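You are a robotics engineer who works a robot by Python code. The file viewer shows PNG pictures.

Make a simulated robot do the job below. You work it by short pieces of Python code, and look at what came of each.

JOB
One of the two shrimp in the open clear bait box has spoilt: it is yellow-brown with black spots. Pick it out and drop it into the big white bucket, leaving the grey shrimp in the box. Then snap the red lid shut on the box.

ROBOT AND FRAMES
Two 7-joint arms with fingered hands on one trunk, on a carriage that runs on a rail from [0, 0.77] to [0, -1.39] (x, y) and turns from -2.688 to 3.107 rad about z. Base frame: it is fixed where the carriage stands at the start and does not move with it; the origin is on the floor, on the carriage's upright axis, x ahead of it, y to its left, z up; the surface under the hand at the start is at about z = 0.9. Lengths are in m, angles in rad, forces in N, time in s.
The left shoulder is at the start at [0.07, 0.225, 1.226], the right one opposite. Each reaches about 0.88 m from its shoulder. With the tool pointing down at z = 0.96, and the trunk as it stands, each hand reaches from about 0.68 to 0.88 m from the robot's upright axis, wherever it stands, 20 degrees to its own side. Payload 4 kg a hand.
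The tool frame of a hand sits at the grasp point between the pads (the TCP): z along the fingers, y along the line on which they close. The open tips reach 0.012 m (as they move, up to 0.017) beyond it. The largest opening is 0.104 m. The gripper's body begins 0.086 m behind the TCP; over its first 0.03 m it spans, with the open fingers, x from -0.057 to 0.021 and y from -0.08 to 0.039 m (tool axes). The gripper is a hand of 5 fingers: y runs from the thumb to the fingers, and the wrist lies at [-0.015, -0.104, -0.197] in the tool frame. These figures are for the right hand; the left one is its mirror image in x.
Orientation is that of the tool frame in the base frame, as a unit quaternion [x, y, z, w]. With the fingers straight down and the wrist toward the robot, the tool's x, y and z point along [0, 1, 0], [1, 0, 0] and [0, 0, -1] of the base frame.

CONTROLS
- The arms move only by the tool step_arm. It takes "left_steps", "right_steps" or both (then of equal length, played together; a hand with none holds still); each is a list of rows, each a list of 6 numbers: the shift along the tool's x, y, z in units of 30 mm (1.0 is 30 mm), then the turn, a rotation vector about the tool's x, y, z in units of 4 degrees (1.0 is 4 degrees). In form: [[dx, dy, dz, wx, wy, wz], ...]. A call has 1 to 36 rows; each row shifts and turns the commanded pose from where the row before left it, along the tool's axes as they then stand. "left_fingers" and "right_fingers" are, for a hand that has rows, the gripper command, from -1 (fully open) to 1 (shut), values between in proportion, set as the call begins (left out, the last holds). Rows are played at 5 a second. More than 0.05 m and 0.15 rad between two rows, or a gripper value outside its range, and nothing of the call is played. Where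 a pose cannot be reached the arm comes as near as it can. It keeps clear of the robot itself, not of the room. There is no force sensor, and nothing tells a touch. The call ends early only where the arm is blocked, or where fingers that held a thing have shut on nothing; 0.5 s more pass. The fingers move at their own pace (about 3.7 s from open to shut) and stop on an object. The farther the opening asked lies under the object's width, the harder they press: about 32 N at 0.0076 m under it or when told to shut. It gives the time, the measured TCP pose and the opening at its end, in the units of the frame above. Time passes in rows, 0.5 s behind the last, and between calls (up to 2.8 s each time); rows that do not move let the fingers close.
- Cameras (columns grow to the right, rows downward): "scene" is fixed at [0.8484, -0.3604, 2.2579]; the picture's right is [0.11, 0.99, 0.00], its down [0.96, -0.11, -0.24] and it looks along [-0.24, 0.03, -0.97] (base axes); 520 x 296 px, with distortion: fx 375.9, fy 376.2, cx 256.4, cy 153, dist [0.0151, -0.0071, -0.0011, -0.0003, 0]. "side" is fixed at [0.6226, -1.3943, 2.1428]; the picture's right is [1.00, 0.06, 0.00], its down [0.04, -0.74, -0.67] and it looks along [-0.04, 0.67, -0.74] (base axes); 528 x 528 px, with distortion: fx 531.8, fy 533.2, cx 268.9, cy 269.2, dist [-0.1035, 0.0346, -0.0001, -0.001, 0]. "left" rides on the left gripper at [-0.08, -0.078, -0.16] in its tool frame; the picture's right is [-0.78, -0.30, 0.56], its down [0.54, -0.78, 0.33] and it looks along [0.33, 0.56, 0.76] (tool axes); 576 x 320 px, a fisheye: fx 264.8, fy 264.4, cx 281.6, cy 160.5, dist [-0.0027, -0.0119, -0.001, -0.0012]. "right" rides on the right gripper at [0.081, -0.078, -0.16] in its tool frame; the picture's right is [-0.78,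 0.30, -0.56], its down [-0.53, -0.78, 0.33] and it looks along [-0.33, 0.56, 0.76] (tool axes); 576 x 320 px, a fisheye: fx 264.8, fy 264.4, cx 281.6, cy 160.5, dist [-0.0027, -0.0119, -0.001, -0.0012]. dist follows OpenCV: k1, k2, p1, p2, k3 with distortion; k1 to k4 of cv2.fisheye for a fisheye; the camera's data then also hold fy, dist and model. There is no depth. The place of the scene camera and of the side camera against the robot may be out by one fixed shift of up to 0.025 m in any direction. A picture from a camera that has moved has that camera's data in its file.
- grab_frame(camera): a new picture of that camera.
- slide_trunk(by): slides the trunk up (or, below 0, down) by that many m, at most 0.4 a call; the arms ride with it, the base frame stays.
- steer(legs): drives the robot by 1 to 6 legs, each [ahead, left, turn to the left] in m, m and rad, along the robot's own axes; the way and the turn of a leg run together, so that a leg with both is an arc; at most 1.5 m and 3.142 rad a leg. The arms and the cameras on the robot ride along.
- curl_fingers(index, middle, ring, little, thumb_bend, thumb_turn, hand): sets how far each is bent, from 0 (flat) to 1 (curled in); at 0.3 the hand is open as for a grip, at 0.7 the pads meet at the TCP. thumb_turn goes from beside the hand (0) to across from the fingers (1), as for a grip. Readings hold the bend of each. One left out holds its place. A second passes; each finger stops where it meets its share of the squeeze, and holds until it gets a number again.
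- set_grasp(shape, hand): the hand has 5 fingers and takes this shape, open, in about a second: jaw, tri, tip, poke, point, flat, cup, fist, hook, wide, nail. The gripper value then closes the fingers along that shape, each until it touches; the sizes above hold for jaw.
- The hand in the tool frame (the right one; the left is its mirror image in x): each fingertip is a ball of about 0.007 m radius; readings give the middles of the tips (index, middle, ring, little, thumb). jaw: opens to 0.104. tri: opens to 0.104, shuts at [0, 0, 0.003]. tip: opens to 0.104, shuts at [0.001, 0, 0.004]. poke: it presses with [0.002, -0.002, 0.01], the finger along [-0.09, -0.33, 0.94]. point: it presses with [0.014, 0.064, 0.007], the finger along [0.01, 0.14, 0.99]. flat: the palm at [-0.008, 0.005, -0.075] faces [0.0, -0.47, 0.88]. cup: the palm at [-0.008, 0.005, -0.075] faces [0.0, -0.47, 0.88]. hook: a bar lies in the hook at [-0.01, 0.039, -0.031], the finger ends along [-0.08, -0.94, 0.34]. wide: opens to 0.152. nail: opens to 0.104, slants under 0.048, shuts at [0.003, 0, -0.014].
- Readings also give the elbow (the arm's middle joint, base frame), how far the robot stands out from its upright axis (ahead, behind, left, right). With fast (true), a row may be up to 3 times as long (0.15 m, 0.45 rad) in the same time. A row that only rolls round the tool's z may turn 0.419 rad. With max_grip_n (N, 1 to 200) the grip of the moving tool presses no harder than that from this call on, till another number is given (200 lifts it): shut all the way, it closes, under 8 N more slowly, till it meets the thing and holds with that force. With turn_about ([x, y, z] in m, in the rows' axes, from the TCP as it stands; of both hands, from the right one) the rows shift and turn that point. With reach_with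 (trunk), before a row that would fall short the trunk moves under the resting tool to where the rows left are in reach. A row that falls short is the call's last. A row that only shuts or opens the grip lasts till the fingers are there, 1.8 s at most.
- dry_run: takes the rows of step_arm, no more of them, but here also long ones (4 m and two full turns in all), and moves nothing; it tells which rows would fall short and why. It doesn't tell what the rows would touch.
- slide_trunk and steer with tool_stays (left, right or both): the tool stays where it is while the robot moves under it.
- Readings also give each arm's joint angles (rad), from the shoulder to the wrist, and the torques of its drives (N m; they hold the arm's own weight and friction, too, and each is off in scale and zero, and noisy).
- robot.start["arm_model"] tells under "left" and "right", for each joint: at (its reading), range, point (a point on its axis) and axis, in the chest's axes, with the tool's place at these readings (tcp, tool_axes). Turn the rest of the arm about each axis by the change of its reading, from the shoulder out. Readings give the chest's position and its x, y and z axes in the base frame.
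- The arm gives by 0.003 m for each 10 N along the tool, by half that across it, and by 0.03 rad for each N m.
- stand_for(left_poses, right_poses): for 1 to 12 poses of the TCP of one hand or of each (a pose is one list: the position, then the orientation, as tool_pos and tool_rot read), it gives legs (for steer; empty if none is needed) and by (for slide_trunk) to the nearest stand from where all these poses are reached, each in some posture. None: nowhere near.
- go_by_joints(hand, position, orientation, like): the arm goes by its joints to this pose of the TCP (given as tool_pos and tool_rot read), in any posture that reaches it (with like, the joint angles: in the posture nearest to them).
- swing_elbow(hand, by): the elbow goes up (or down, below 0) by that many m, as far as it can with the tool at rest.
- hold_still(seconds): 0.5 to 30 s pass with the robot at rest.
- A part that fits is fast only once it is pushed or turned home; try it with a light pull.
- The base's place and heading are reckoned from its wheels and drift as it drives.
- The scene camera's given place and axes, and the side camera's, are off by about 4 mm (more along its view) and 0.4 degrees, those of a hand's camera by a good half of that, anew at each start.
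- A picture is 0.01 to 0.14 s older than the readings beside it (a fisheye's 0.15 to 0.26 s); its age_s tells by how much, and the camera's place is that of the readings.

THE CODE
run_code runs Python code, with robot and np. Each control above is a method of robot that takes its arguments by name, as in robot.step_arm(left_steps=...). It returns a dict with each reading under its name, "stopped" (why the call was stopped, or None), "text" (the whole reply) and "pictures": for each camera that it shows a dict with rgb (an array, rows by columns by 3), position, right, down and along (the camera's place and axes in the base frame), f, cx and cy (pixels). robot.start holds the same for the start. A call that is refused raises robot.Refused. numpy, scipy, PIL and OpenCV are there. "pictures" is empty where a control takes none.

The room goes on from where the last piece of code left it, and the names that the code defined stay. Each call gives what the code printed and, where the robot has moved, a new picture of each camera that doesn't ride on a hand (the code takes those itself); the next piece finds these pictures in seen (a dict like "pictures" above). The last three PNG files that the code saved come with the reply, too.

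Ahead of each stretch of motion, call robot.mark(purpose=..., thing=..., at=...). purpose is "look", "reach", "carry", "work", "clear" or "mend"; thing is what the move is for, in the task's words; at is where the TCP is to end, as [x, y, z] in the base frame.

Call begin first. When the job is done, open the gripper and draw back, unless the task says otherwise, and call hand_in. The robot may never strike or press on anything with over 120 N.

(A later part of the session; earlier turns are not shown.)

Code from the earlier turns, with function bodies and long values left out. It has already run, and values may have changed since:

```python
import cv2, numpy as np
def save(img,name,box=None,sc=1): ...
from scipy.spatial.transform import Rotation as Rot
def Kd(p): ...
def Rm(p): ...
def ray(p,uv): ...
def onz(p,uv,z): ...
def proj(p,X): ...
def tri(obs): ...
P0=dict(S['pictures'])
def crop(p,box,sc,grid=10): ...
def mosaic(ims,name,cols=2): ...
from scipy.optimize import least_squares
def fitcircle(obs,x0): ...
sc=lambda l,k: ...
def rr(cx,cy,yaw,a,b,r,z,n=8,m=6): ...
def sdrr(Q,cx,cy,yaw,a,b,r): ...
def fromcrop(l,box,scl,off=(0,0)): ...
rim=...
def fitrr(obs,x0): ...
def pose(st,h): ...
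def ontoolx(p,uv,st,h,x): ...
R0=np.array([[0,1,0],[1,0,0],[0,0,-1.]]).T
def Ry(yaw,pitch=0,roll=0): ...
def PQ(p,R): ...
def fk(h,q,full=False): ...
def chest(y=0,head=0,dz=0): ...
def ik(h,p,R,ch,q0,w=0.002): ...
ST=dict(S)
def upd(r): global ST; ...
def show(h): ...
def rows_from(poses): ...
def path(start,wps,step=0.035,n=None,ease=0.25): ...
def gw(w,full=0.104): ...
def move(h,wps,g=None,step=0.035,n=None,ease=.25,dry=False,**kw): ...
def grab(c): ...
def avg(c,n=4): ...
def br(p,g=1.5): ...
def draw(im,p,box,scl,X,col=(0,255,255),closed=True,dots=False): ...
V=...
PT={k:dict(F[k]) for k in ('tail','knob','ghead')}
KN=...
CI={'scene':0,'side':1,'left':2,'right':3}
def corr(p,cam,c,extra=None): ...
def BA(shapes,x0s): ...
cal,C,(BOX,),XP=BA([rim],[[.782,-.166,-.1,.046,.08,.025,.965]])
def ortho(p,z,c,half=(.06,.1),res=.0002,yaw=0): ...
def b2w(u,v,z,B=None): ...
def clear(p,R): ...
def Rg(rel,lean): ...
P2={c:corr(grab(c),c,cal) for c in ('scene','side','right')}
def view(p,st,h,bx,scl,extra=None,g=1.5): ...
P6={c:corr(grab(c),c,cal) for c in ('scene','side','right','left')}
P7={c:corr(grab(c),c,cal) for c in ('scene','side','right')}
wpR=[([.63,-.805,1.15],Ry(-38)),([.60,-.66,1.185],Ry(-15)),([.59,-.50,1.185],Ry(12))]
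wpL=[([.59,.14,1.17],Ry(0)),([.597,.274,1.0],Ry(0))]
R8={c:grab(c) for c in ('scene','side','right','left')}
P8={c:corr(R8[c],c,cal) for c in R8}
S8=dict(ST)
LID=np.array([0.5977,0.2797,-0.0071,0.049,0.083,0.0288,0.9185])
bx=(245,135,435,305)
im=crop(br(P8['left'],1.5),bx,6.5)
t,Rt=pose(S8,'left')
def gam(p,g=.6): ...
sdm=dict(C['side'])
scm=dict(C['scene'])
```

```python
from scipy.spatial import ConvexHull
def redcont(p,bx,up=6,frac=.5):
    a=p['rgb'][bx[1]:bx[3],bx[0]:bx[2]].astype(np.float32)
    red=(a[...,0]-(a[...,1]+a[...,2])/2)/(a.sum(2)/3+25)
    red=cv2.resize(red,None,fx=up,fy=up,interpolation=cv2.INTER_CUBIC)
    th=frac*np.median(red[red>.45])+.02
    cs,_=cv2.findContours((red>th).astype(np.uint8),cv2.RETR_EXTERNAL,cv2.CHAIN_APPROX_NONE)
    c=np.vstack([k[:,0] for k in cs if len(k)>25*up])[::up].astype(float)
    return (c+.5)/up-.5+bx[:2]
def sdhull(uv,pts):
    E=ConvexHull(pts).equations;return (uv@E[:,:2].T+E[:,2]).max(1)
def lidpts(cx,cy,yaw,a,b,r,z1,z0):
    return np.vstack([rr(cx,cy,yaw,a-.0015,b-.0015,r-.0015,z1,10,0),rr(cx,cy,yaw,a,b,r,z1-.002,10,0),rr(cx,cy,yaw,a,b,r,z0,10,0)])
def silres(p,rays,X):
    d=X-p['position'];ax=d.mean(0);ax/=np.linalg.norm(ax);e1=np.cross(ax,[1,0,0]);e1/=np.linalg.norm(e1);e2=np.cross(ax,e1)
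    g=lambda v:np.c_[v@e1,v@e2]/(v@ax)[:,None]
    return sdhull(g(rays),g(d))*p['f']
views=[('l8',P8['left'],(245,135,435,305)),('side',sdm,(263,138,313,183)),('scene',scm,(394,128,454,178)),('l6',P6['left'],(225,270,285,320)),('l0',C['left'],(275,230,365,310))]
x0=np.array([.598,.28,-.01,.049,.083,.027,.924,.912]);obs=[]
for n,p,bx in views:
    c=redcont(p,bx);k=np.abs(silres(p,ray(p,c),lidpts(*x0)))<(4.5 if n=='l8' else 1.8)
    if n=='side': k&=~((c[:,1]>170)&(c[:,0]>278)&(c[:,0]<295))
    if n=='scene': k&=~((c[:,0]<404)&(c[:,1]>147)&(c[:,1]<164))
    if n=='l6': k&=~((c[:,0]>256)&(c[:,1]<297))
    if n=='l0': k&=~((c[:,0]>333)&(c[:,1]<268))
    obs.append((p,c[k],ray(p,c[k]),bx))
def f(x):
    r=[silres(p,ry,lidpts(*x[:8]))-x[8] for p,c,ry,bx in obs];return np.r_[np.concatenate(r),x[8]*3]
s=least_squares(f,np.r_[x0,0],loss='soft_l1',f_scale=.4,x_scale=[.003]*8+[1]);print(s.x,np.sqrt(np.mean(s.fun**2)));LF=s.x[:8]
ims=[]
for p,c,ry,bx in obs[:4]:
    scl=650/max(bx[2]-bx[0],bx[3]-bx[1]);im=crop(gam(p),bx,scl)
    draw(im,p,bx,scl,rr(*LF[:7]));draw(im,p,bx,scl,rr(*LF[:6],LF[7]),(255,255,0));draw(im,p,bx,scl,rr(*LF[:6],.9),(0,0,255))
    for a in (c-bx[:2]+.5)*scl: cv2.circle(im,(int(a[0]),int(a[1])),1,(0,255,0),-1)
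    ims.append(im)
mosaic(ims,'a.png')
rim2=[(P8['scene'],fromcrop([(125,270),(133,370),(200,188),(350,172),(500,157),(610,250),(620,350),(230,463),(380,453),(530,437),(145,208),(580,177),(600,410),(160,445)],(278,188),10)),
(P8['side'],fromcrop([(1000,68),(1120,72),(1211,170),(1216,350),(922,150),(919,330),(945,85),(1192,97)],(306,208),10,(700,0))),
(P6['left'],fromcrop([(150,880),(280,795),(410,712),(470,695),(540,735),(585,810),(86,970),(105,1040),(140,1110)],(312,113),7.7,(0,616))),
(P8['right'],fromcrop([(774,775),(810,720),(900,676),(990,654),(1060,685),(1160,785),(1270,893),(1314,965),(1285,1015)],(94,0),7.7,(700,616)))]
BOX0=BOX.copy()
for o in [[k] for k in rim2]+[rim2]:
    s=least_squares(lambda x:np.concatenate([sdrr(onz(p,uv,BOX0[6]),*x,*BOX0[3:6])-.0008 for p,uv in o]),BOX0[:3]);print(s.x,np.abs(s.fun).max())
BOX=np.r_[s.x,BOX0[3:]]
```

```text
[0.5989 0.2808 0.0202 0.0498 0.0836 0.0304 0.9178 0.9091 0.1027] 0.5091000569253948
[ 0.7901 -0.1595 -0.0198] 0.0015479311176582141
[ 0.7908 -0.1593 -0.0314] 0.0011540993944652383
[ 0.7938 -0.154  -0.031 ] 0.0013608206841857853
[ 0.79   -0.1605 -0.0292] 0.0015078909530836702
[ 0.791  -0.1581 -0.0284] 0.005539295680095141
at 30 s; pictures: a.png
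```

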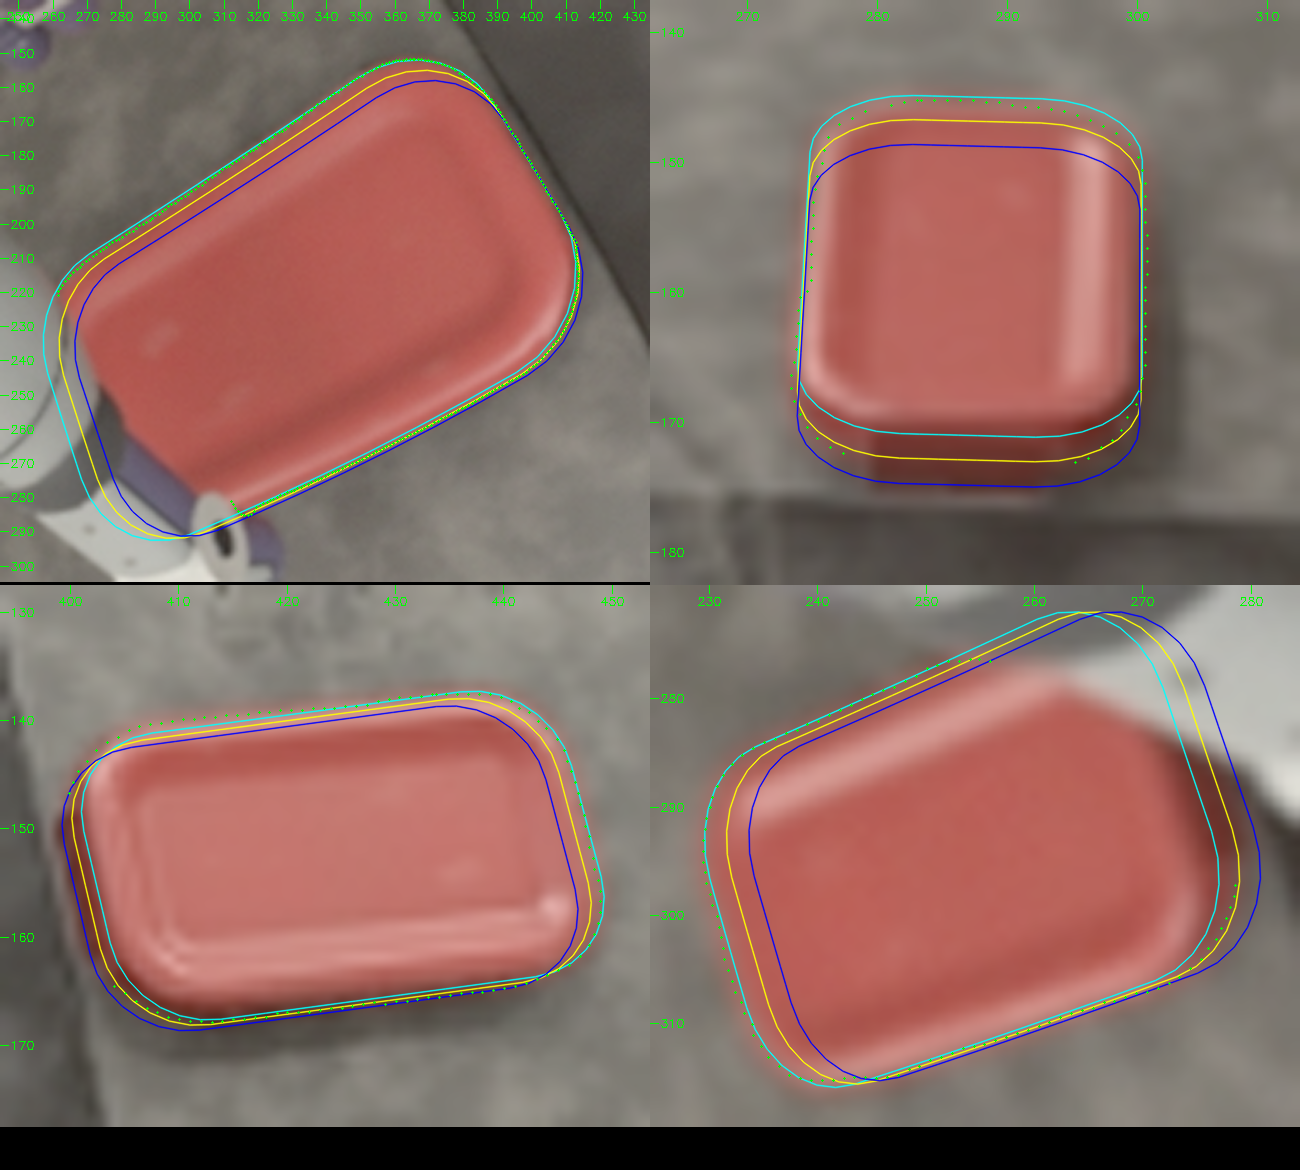

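```python
def uncorr(p,cam,c):
    k=CI[cam];w=c[3+6*k:6+6*k];d=c[6+6*k:9+6*k];q=dict(p)
    R=Rm(p)@Rot.from_rotvec(w).as_matrix().T;q['position']=p['position']-R@d-(c[:3] if k<2 else 0);q['right'],q['down'],q['along']=R.T;return q
def blob(p,uv,rad=4):
    g=p['rgb'].astype(float)[...,:2].mean(2);u,v=uv
    for it in range(3):
        u0,v0=int(round(u)),int(round(v));w=g[max(v0-rad,0):v0+rad+1,u0-rad:u0+rad+1];bg=np.percentile(w,75);d=np.maximum(bg-w-.35*(bg-w.min()),0)
        vv,uu=np.mgrid[max(v0-rad,0):v0+rad+1,u0-rad:u0+rad+1];u,v=(d*uu).sum()/d.sum(),(d*vv).sum()/d.sum()
    return np.array([u,v])
V['l6']=(uncorr(P6['left'],'left',cal),'left');V['l8']=(R8['left'],'left');V['r8']=(R8['right'],'right');V['r2']=(uncorr(P2['right'],'right',cal),'right')
for v,n,uv,rad in (('l6','s1',(296.6,99.3),3),('l6','s2',(333,131.2),2),('l6','s3',(365.3,50.2),2),('l6','btn',(323.8,107.3),6),('r8','s2',(164.4,18.2),2),('r8','s3',(255,7),3),('r2','s2',(203.5,112.6),5)):
    b=blob(V[v][0],uv,rad);PT[n][v]=tuple(b);print(v,n,b,proj(corr(*V[v],cal),XP[n]))
PT['s4']=dict(right=(235,94),r8=tuple(blob(R8['right'],(212.3,63.5),2)),r2=(321,102.7))
rim['r2']=fromcrop([(268,470),(290,390),(350,335),(430,316),(560,305),(700,294),(470,948),(560,972),(640,947),(710,910)],(150,90),5)
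rimB={'scene':rim2[0][1],'side':rim2[1][1],'l6':rim2[2][1],'r8':rim2[3][1]}
lidc={n:o[1][::(3 if n=='l8' else 2)] for n,o in zip(('l8','side','scene','l6','left'),obs)}
lidc['l8']=lidc['l8'][~((lidc['l8'][:,0]<322)&(lidc['l8'][:,1]>275))]
t,Rt=pose(S8,'left');ftl=t+np.array(S8['left_fingertips'])@Rt.T
KH=[('l8',ftl[1],(252.2,148),1.5),('l8',ftl[0],(266,137),1.5)]+[k for k in KN if k[0] in('r1','right')]
KF=[k for k in KN if k[0] in('scene','side')]
MOVED={'l6','l8','r8'}
def lidX(pos,rv,a,b,r,h):
    return lidpts(0,0,0,a,b,r,0,-h)@Rot.from_rotvec(rv).as_matrix().T+pos
def carr(p,c):
    Rz=Rot.from_euler('z',c[2]).as_matrix();q=dict(p);o=np.array([0,-.2,0])
    q['position']=Rz@(p['position']-o)+o+[c[0],c[1],0];q['right'],q['down'],q['along']=(Rz@Rm(p)).T;return q
def BA2():
    names=list(PT);vs=list(V)
    X0=[tri([(corr(*V[v],cal),uv) for v,uv in PT[n].items()])[0] for n in names]
    sig=np.r_[[.012]*3,[.005]*3,[.003,.003,.005],[.005]*3,[.003,.003,.005],[.0035]*3,[.002,.002,.003],[.0035]*3,[.002,.002,.003],[.001,.003,.003],np.tile([.002]*3+[.0007]*3,len(vs))]
    n0=len(sig);x0=np.r_[cal,np.zeros(n0-27),BOX0,BOX[:3],[.598,.28,.92,0,0,0,.049,.083,.028,.01,0],np.ravel(X0)];n1=n0+21
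    def cams(x):
        C={}
        for i,v in enumerate(vs):
            p=corr(V[v][0],V[v][1],x,x[30+6*i:36+6*i]);C[v]=carr(p,x[27:30]) if v in MOVED else p
        return C
    def f(x):
        C=cams(x);r=[x[:n0]/sig];b0=x[n0:n0+7];l=x[n0+10:n0+21]
        for sh,b in ((rim,b0),(rimB,np.r_[x[n0+7:n0+10],b0[3:]])):
            for v,uv in sh.items():
                Q=onz(C[v],uv,b[6]).reshape(-1,3);r.append((sdrr(Q,*b[:6])/np.linalg.norm(Q-C[v]['position'],axis=1)*C[v]['f']-.3)/.5)
        X=lidX(l[:3],l[3:6],*l[6:10])
        for v,uv in lidc.items(): r.append((silres(C[v],ray(C[v],uv),X)-l[10])/.6)
        for i,n in enumerate(names):
            for v,uv in PT[n].items(): r.append((proj(C[v],x[n1+3*i:n1+3*i+3])[0]-uv)/(0.35 if n[0] in 'sb' and n!='stail' else 1.))
        for v,X,uv,s in KF: r.append((proj(C[v],X)[0]-uv)/s)
        for v,X,uv,s in KH: r.append((proj(corr(*V[v],x),X)[0]-uv)/s)
        return np.concatenate(r)
    s=least_squares(f,x0,loss='soft_l1',f_scale=1.5,x_scale='jac',max_nfev=25)
    sd=np.sqrt(np.diag(np.linalg.pinv(s.jac.T@s.jac)))
    print('rms',np.sqrt(np.mean(s.fun**2)),'max',np.abs(s.fun).max());print(s.x[:3]);print(s.x[3:27].reshape(4,6));print('carr',s.x[27:30],sd[27:30])
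    print(s.x[n0:n0+10]);print(sd[n0:n0+10]);print(s.x[n0+10:n1]);print(sd[n0+10:n1])
    return s.x[:27],s.x[27:30],cams(s.x),s.x[n0:n0+10],s.x[n0+10:n1],dict(zip(names,s.x[n1:].reshape(-1,3)))
cal2,car,C2,bb,LL,XP2=BA2()
```

```text
l6 s1 [296.849   98.8928] [[299.0949  98.2266]]
l6 s2 [335.4152 135.9759] [[334.7748 130.7559]]
l6 s3 [364.4574  49.8966] [[366.6966  49.4601]]
l6 btn [324.2764 107.1704] [[326.1767 106.7115]]
r8 s2 [164.1706  18.3413] [[163.8664  17.0795]]
r8 s3 [255.0073   6.832 ] [[254.1094   5.8581]]
r2 s2 [203.5855 112.7549] [[203.5242 113.0629]]
rms 0.7918800206683877 max 13.487331354177822
[ 0.0125 -0.0037 -0.0079]
[[-0.0023 -0.0008  0.0065  0.0005  0.0004  0.0014]
 [-0.0033 -0.0021 -0.0021  0.0003  0.0004 -0.0017]
 [-0.0004  0.0007  0.0028  0.0004 -0.0001  0.0024]
 [-0.0022  0.0006 -0.0004  0.001  -0.0002 -0.0011]]
carr [-0.0004 -0.001  -0.0009] [0.0008 0.0016 0.0018]
[ 0.7883 -0.1672 -0.1146  0.0457  0.0814  0.0252  0.9575  0.792  -0.1595 -0.0275]
[0.0008 0.0009 0.0044 0.0002 0.0003 0.0007 0.0013 0.0009 0.001  0.0082]
[ 0.5999  0.2819  0.9172 -0.0671  0.0105 -0.003   0.0497  0.0867  0.0311  0.0148  0.0297]
[0.0012 0.0016 0.0024 0.01   0.0169 0.0044 0.0007 0.0011 0.0007 0.0017 0.1953]
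at 30 s; pictures: none, as the robot has not moved
```

```python
PT['s2']['l6']=(332.8,131.2)
cal2,car,C2,bb,LL,XP2=BA2()
def drawlid(im,p,bx,scl,pos,Rl,dims):
    a,b,r,h=dims
    draw(im,p,bx,scl,rr(0,0,0,a-.0015,b-.0015,r-.0015,0)@Rl.T+pos);draw(im,p,bx,scl,rr(0,0,0,a,b,r,-h)@Rl.T+pos,(255,255,0));return im
ims=[]
for (p,c,ry,bx),v in zip(obs[:4],('l8','side','scene','l6')):
    scl=650/max(bx[2]-bx[0],bx[3]-bx[1]);im=crop(gam(p),bx,scl)
    drawlid(im,C2[v],bx,scl,LL[:3],Rot.from_rotvec(LL[3:6]).as_matrix(),LL[6:10]);ims.append(im)
mosaic(ims,'a.png')
print('tab',tri([(C2['side'],(279.3,175)),(C2['scene'],(398.7,149)),(C2['right'],(12.5,82))]))
print('seam',onz(C2['l8'],[(376,136),(434,233)],.9),onz(C2['side'],[(290,176.6),(310,177.3)],.9),onz(C2['scene'],[(396.3,141),(401.7,170)],.9))
```

```text
rms 0.4993192685503531 max 3.808591213374133
[ 0.0125 -0.0037 -0.0078]
[[-0.0022 -0.0008  0.0066  0.0004  0.0004  0.0015]
 [-0.0034 -0.0021 -0.0021  0.0003  0.0004 -0.0016]
 [-0.0007  0.0014  0.0032  0.0001 -0.0002  0.0023]
 [-0.0019  0.0005  0.      0.001  -0.0001 -0.0009]]
carr [-0.0005 -0.0008 -0.0009] [0.0008 0.0016 0.0018]
[ 0.7884 -0.1672 -0.115   0.0457  0.0813  0.0252  0.9575  0.7919 -0.1596 -0.0279]
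[0.0008 0.0009 0.0043 0.0002 0.0003 0.0007 0.0013 0.0009 0.001  0.0081]
[ 0.5998  0.2821  0.9169 -0.0671  0.0112 -0.0032  0.0498  0.0868  0.0312  0.0148  0.01  ]
[0.0012 0.0016 0.0024 0.01   0.0169 0.0044 0.0007 0.0011 0.0007 0.0017 0.1956]
tab (array([0.5732, 0.1977, 0.8977]), [array([ 0.2, -0.4]), array([ 0.3, -0.1]), array([0.3, 0.8])])
seam [[0.6627 0.19   0.9   ]
 [0.5417 0.1894 0.9   ]] [[0.6131 0.1852 0.9   ]
 [0.6878 0.186  0.9   ]] [[0.5426 0.1934 0.9   ]
 [0.6527 0.1904 0.9   ]]
at 30 s; pictures: a.png
```

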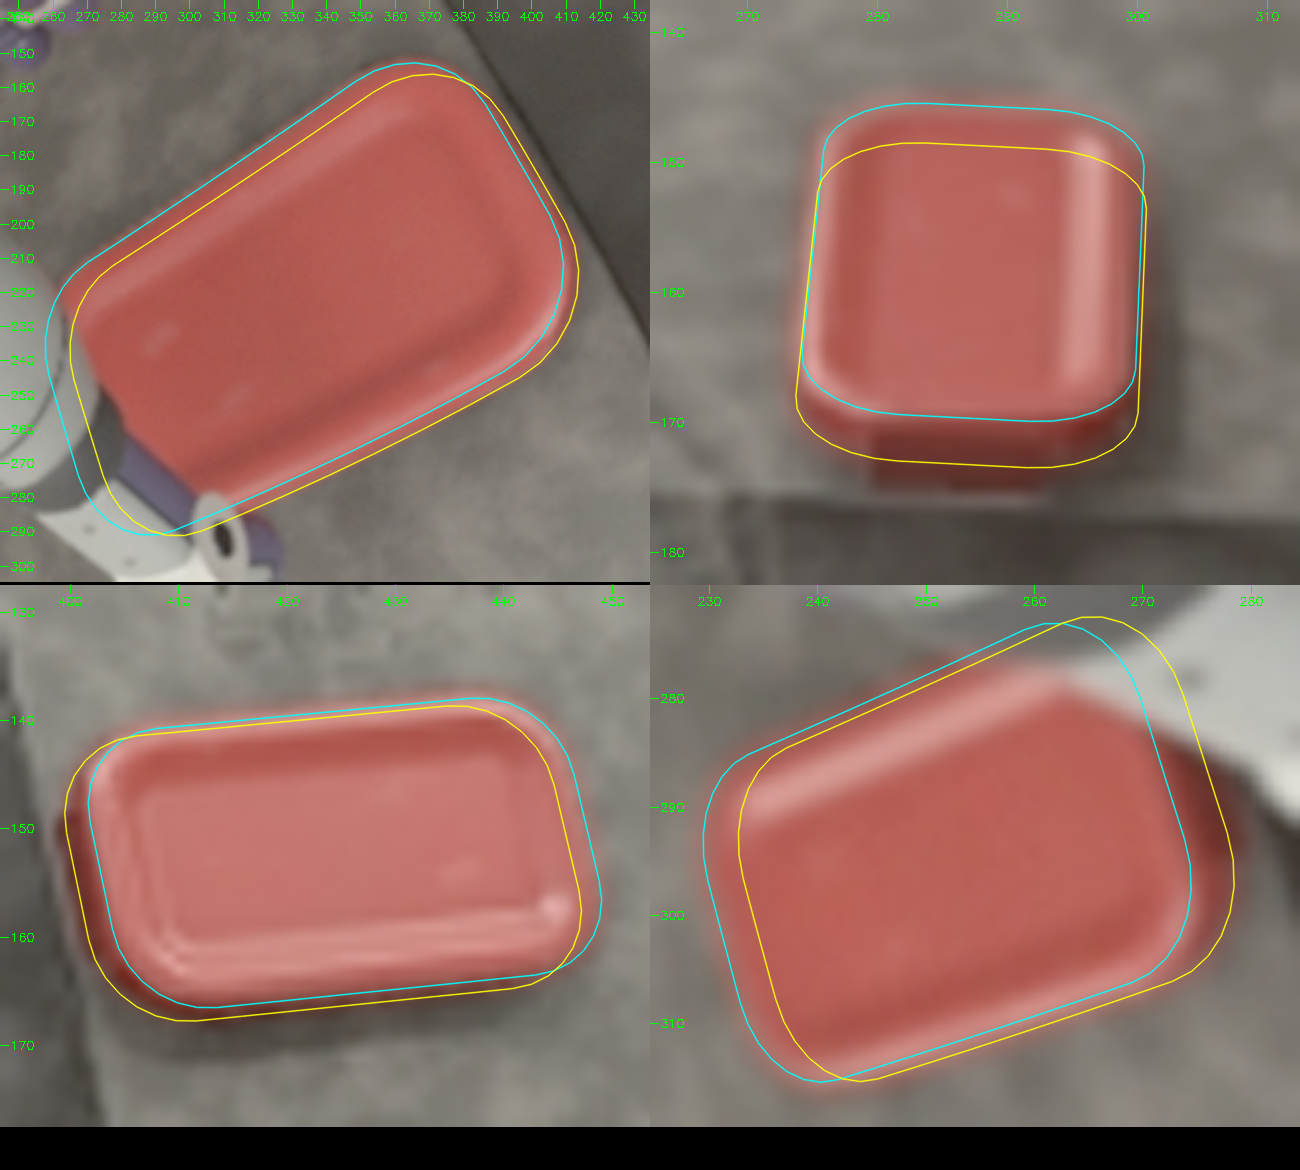

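```python
cal=cal2;BOX=np.r_[bb[7:10],bb[3:7]]
def look(cs=('scene','side','left','right')):
    out={}
    for c in cs:
        p=corr(grab(c),c,cal);out[c]=p
    return out
RL=Rot.from_rotvec([-.062,0,-.003]).as_matrix()@R0
GL=np.array([.600,.2795,.913])
robot.mark(purpose='reach',thing='red lid',at=[float(a) for a in GL])
r=move('left',[(GL+[0,0,.03],RL),(GL,RL)],n=7);print(ST['left_fingertips'])
P9=look(('left',));S9=dict(ST)
if not r['stopped']:
    upd(robot.step_arm(left_steps=[[0]*6],left_fingers=gw(.085,.152),max_grip_n=14));show('left');print(ST['left_fingertips'],ST['left_bend'])
P10=look();S10=dict(ST)
bx=(200,90,440,320);ims=[]
for p,st in ((P9['left'],S9),(P10['left'],S10)):
    im=crop(br(p),bx,3,20);drawlid(im,p,bx,3,LL[:3],Rot.from_rotvec(LL[3:6]).as_matrix(),LL[6:10]);t,Rt=pose(st,'left');draw(im,p,bx,3,t+np.array(st['left_fingertips'])@Rt.T,dots=True);ims.append(im)
mosaic(ims,'a.png')
mosaic([crop(gam(P10['side']),(253,120,323,185),10),crop(gam(P10['scene']),(390,115,460,180),10)],'b.png')
```

```text
left t 32.1 pos [0.5986 0.2797 0.9127] ypr [-0.3  0.2 -3.3] w 0.1214 q [1.368, 1.264, -1.658, 1.438, -1.696, 0.646, -2.882] tau [9.46, 2.35, 7.76, -1.92, -0.11, -1.11, -0.15] base [-0.0034, -0.1982, -0.002] [0.0003, -0.2002, 1.2254]
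[[-0.0061, 0.0663, -0.0021], [0.0109, 0.0669, -0.0008], [0.0282, 0.0679, -0.0038], [0.0437, 0.065, -0.0251], [-0.0006, -0.0663, -0.0035]]
left t 33.4 pos [0.5996 0.2794 0.9148] ypr [-0.2 -0.2 -3.6] w 0.1003 q [1.37, 1.264, -1.656, 1.438, -1.695, 0.644, -2.882] tau [8.57, 3.22, 6.34, -1.26, -0.17, -0.46, -0.23] base [-0.0034, -0.1982, -0.002] [0.0002, -0.2004, 1.2255]
[[-0.0053, 0.0557, 0.0045], [0.0111, 0.052, 0.0042], [0.0278, 0.0507, 0.0007], [0.043, 0.0489, -0.0148], [-0.0005, -0.0597, 0.0017]] [0.31, 0.35, 0.36, 0.38, 0.33, 0.97]
at 33 s; pictures: scene, side, a.png, b.png
```

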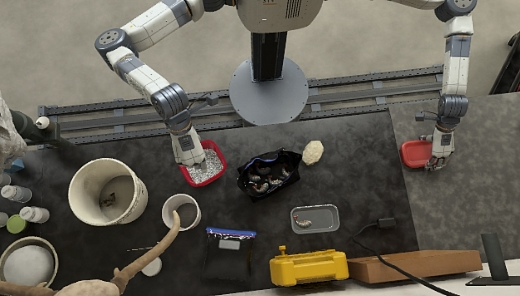

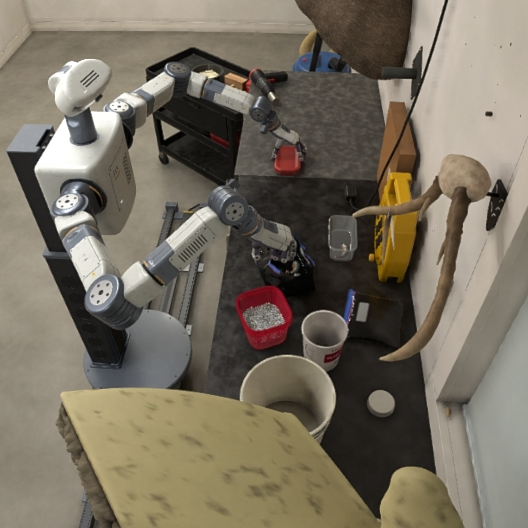

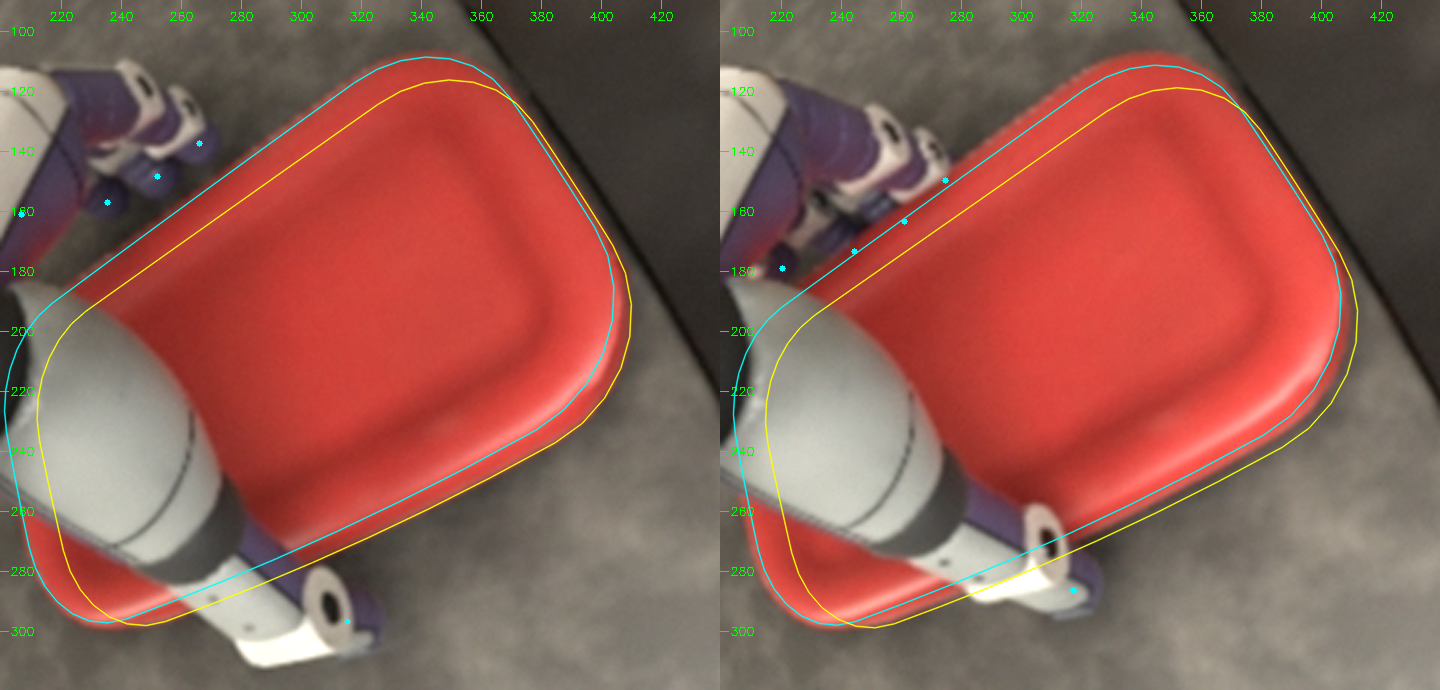

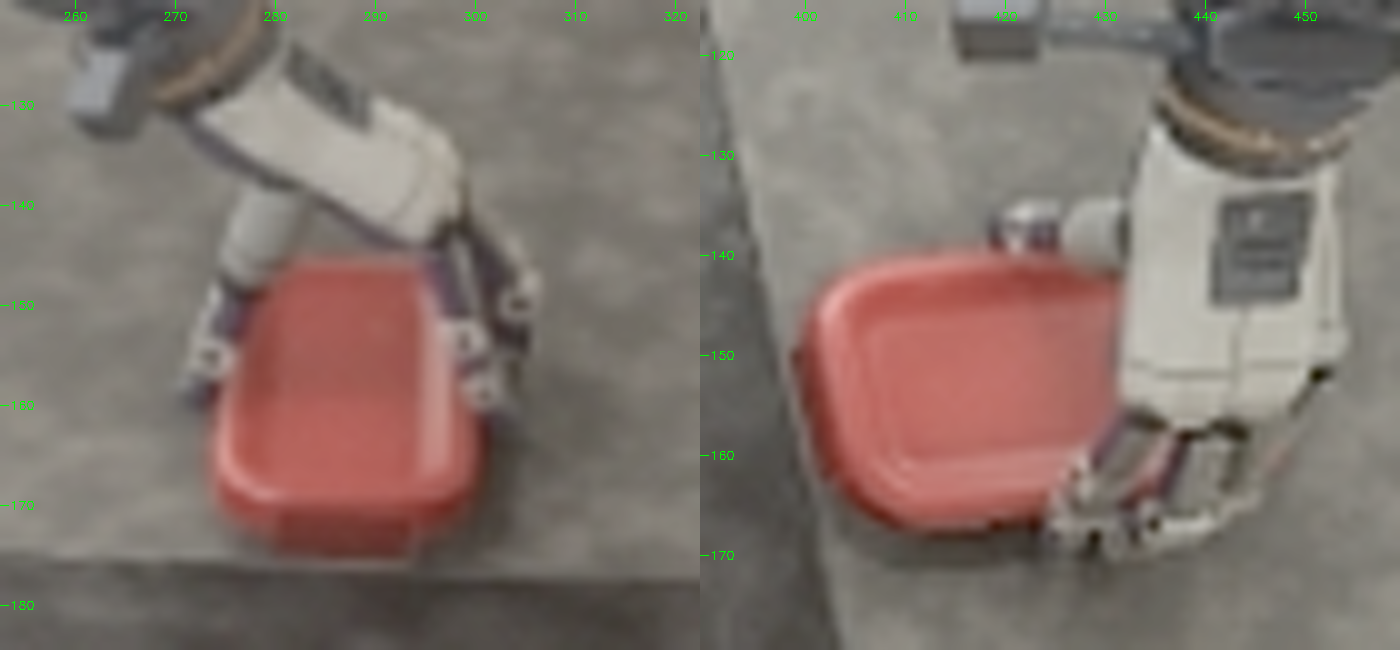

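```python
robot.mark(purpose='carry',thing='red lid',at=[.792,-.162,.96])
p,R=pose(ST,'left')
r=move('left',[(p+[0,0,.025],R),(p+[.012,-.025,.07],Ry(-.5))],n=7);print(ST['left_fingertips'])
P11=look();S11=dict(ST)
t10,R10=pose(S10,'left')
lid_t=R10.T@(LL[:3]-t10);lid_R=R10.T@Rot.from_rotvec(LL[3:6]).as_matrix()
def lidw(st):
    t,Rt=pose(st,'left');return t+Rt@lid_t,Rt@lid_R
bx=(190,85,440,320);im=crop(br(P11['left']),bx,5,20);drawlid(im,P11['left'],bx,5,*lidw(S11),LL[6:10]);mosaic([im],'a.png',1)
ims=[]
for c,bx in (('side',(253,110,323,175)),('scene',(390,120,460,185))):
    im=crop(gam(P11[c]),bx,10);drawlid(im,P11[c],bx,10,*lidw(S11),LL[6:10]);ims.append(im)
mosaic(ims,'b.png')
```

```text
left t 35.3 pos [0.6125 0.2555 0.9827] ypr [-0.2 -0.2  0. ] w 0.0921 q [1.489, 1.25, -1.597, 1.536, -1.82, 0.852, -2.761] tau [9.94, 0.94, 8.16, -2.16, -0.14, -1.11, -0.16] base [-0.0034, -0.1982, -0.002] [0.0004, -0.2001, 1.2254]
[[-0.0063, 0.0543, 0.004], [0.0113, 0.0533, 0.0044], [0.0276, 0.0526, 0.0006], [0.043, 0.0489, -0.0148], [-0.0003, -0.057, 0.0025]]
at 35 s; pictures: scene, side, a.png, b.png
```

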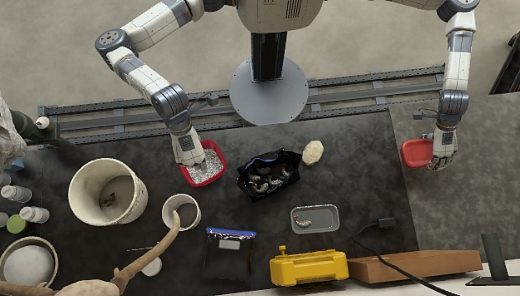

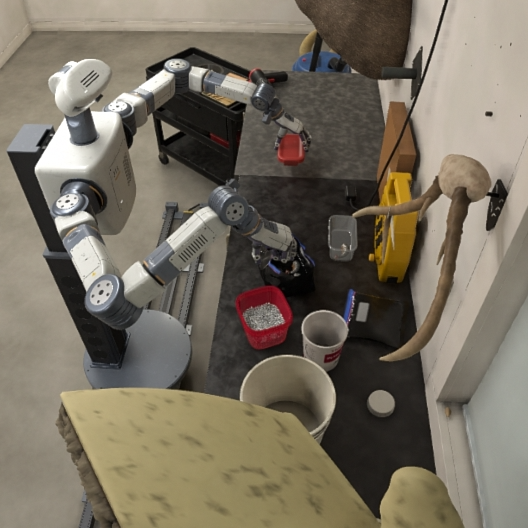

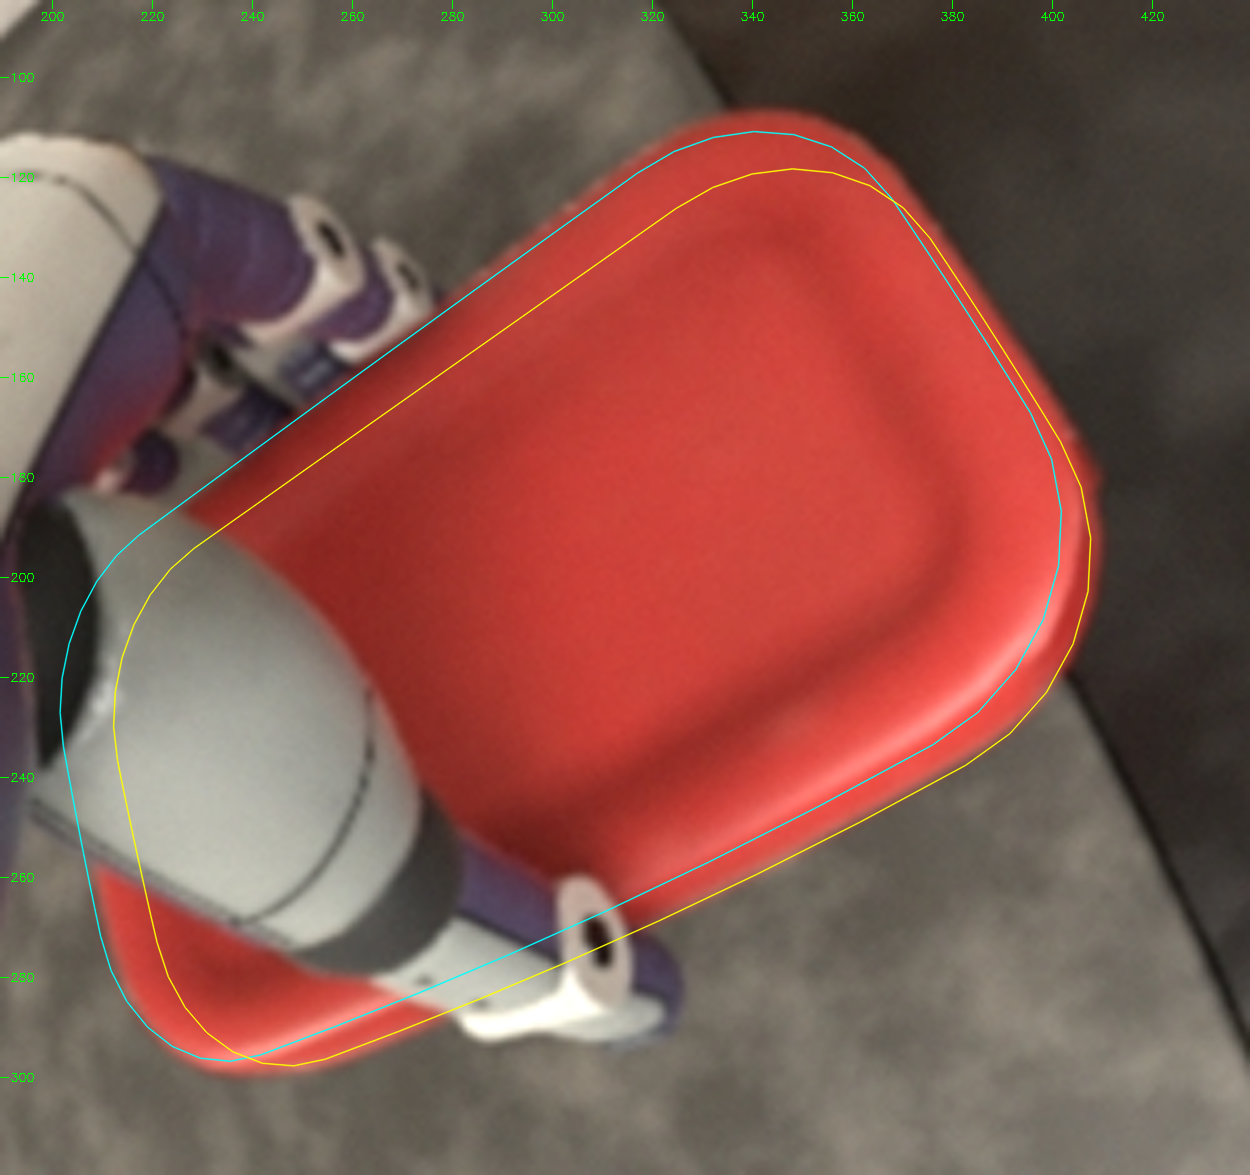

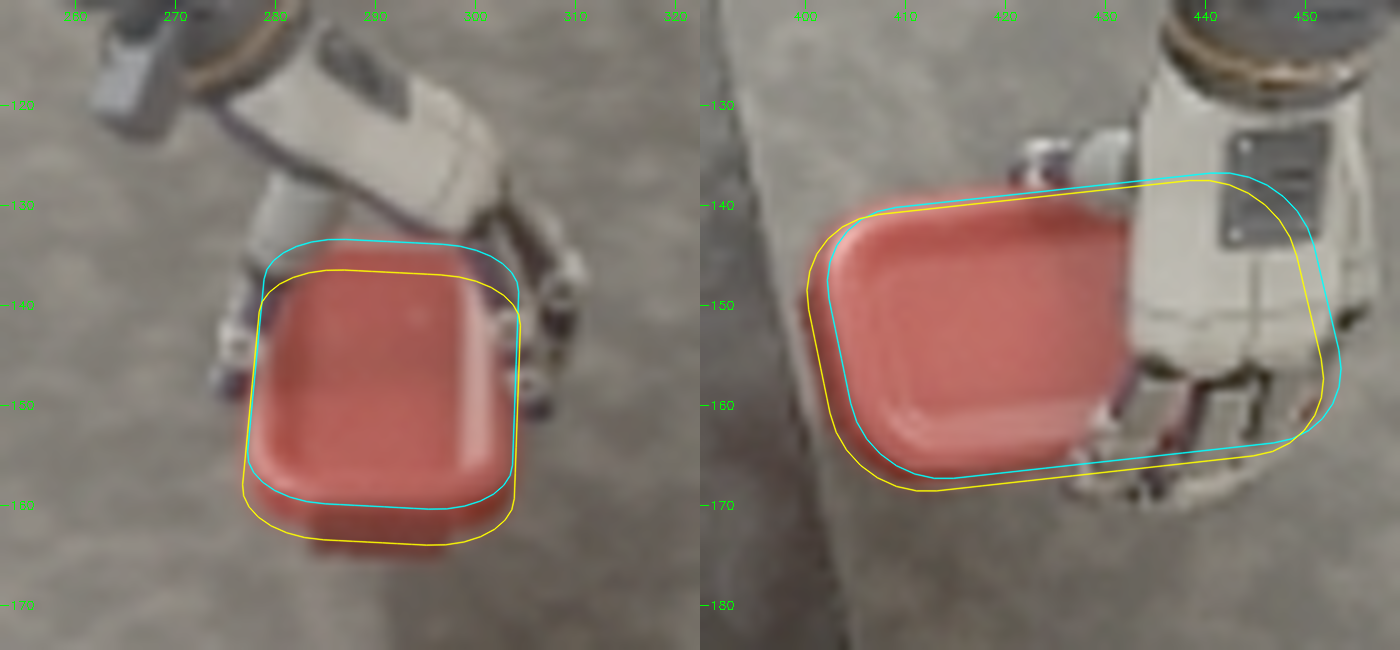

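```python
wp=[([.70,.11,1.015],Ry(-1)),([.772,-.06,1.012],Ry(-1.5))]
move('left',wp+[([.792,-.161,.99],Ry(-1.5)),([.792,-.161,.94],Ry(-1.5))],dry=True)
r=move('left',wp,step=.038);print(ST['left_fingertips'])
P12=look();S12=dict(ST)
bx=(180,40,560,320);im=crop(br(P12['left']),bx,3.8,20);drawlid(im,P12['left'],bx,3.8,*lidw(S12),LL[6:10]);draw(im,P12['left'],bx,3.8,rr(*BOX),(0,255,0));mosaic([im],'a.png',1)
ims=[]
for c,bx in (('side',(300,170,380,270)),('scene',(283,170,383,250)),('right',(70,0,180,90))):
    im=crop(gam(P12[c]),bx,7);drawlid(im,P12[c],bx,7,*lidw(S12),LL[6:10]);draw(im,P12[c],bx,7,rr(*BOX),(0,255,0));ims.append(im)
mosaic(ims,'b.png')
```

```text
20 every row is in reach
left fingertips at the last pose, as now bent (base frame): [[0.846, -0.17, 0.935], [0.844, -0.153, 0.935], [0.844, -0.136, 0.939], [0.842, -0.121, 0.954], [0.734, -0.162, 0.937]]
left t 38.4 pos [ 0.7706 -0.0615  1.0104] ypr [-1.6  0.4  0.1] w 0.092 q [1.569, 0.356, -1.63, 0.974, -1.943, 1.005, -2.424] tau [15.79, -1.27, 6.93, -2.5, -0.37, -0.95, -0.12] base [-0.0034, -0.1982, -0.002] [0.0005, -0.2001, 1.2258]
[[-0.0063, 0.0537, 0.0038], [0.0113, 0.0533, 0.0044], [0.0287, 0.0532, 0.001], [0.043, 0.0489, -0.0148], [-0.0001, -0.0572, 0.0026]]
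at 38 s; pictures: scene, side, a.png, b.png
```

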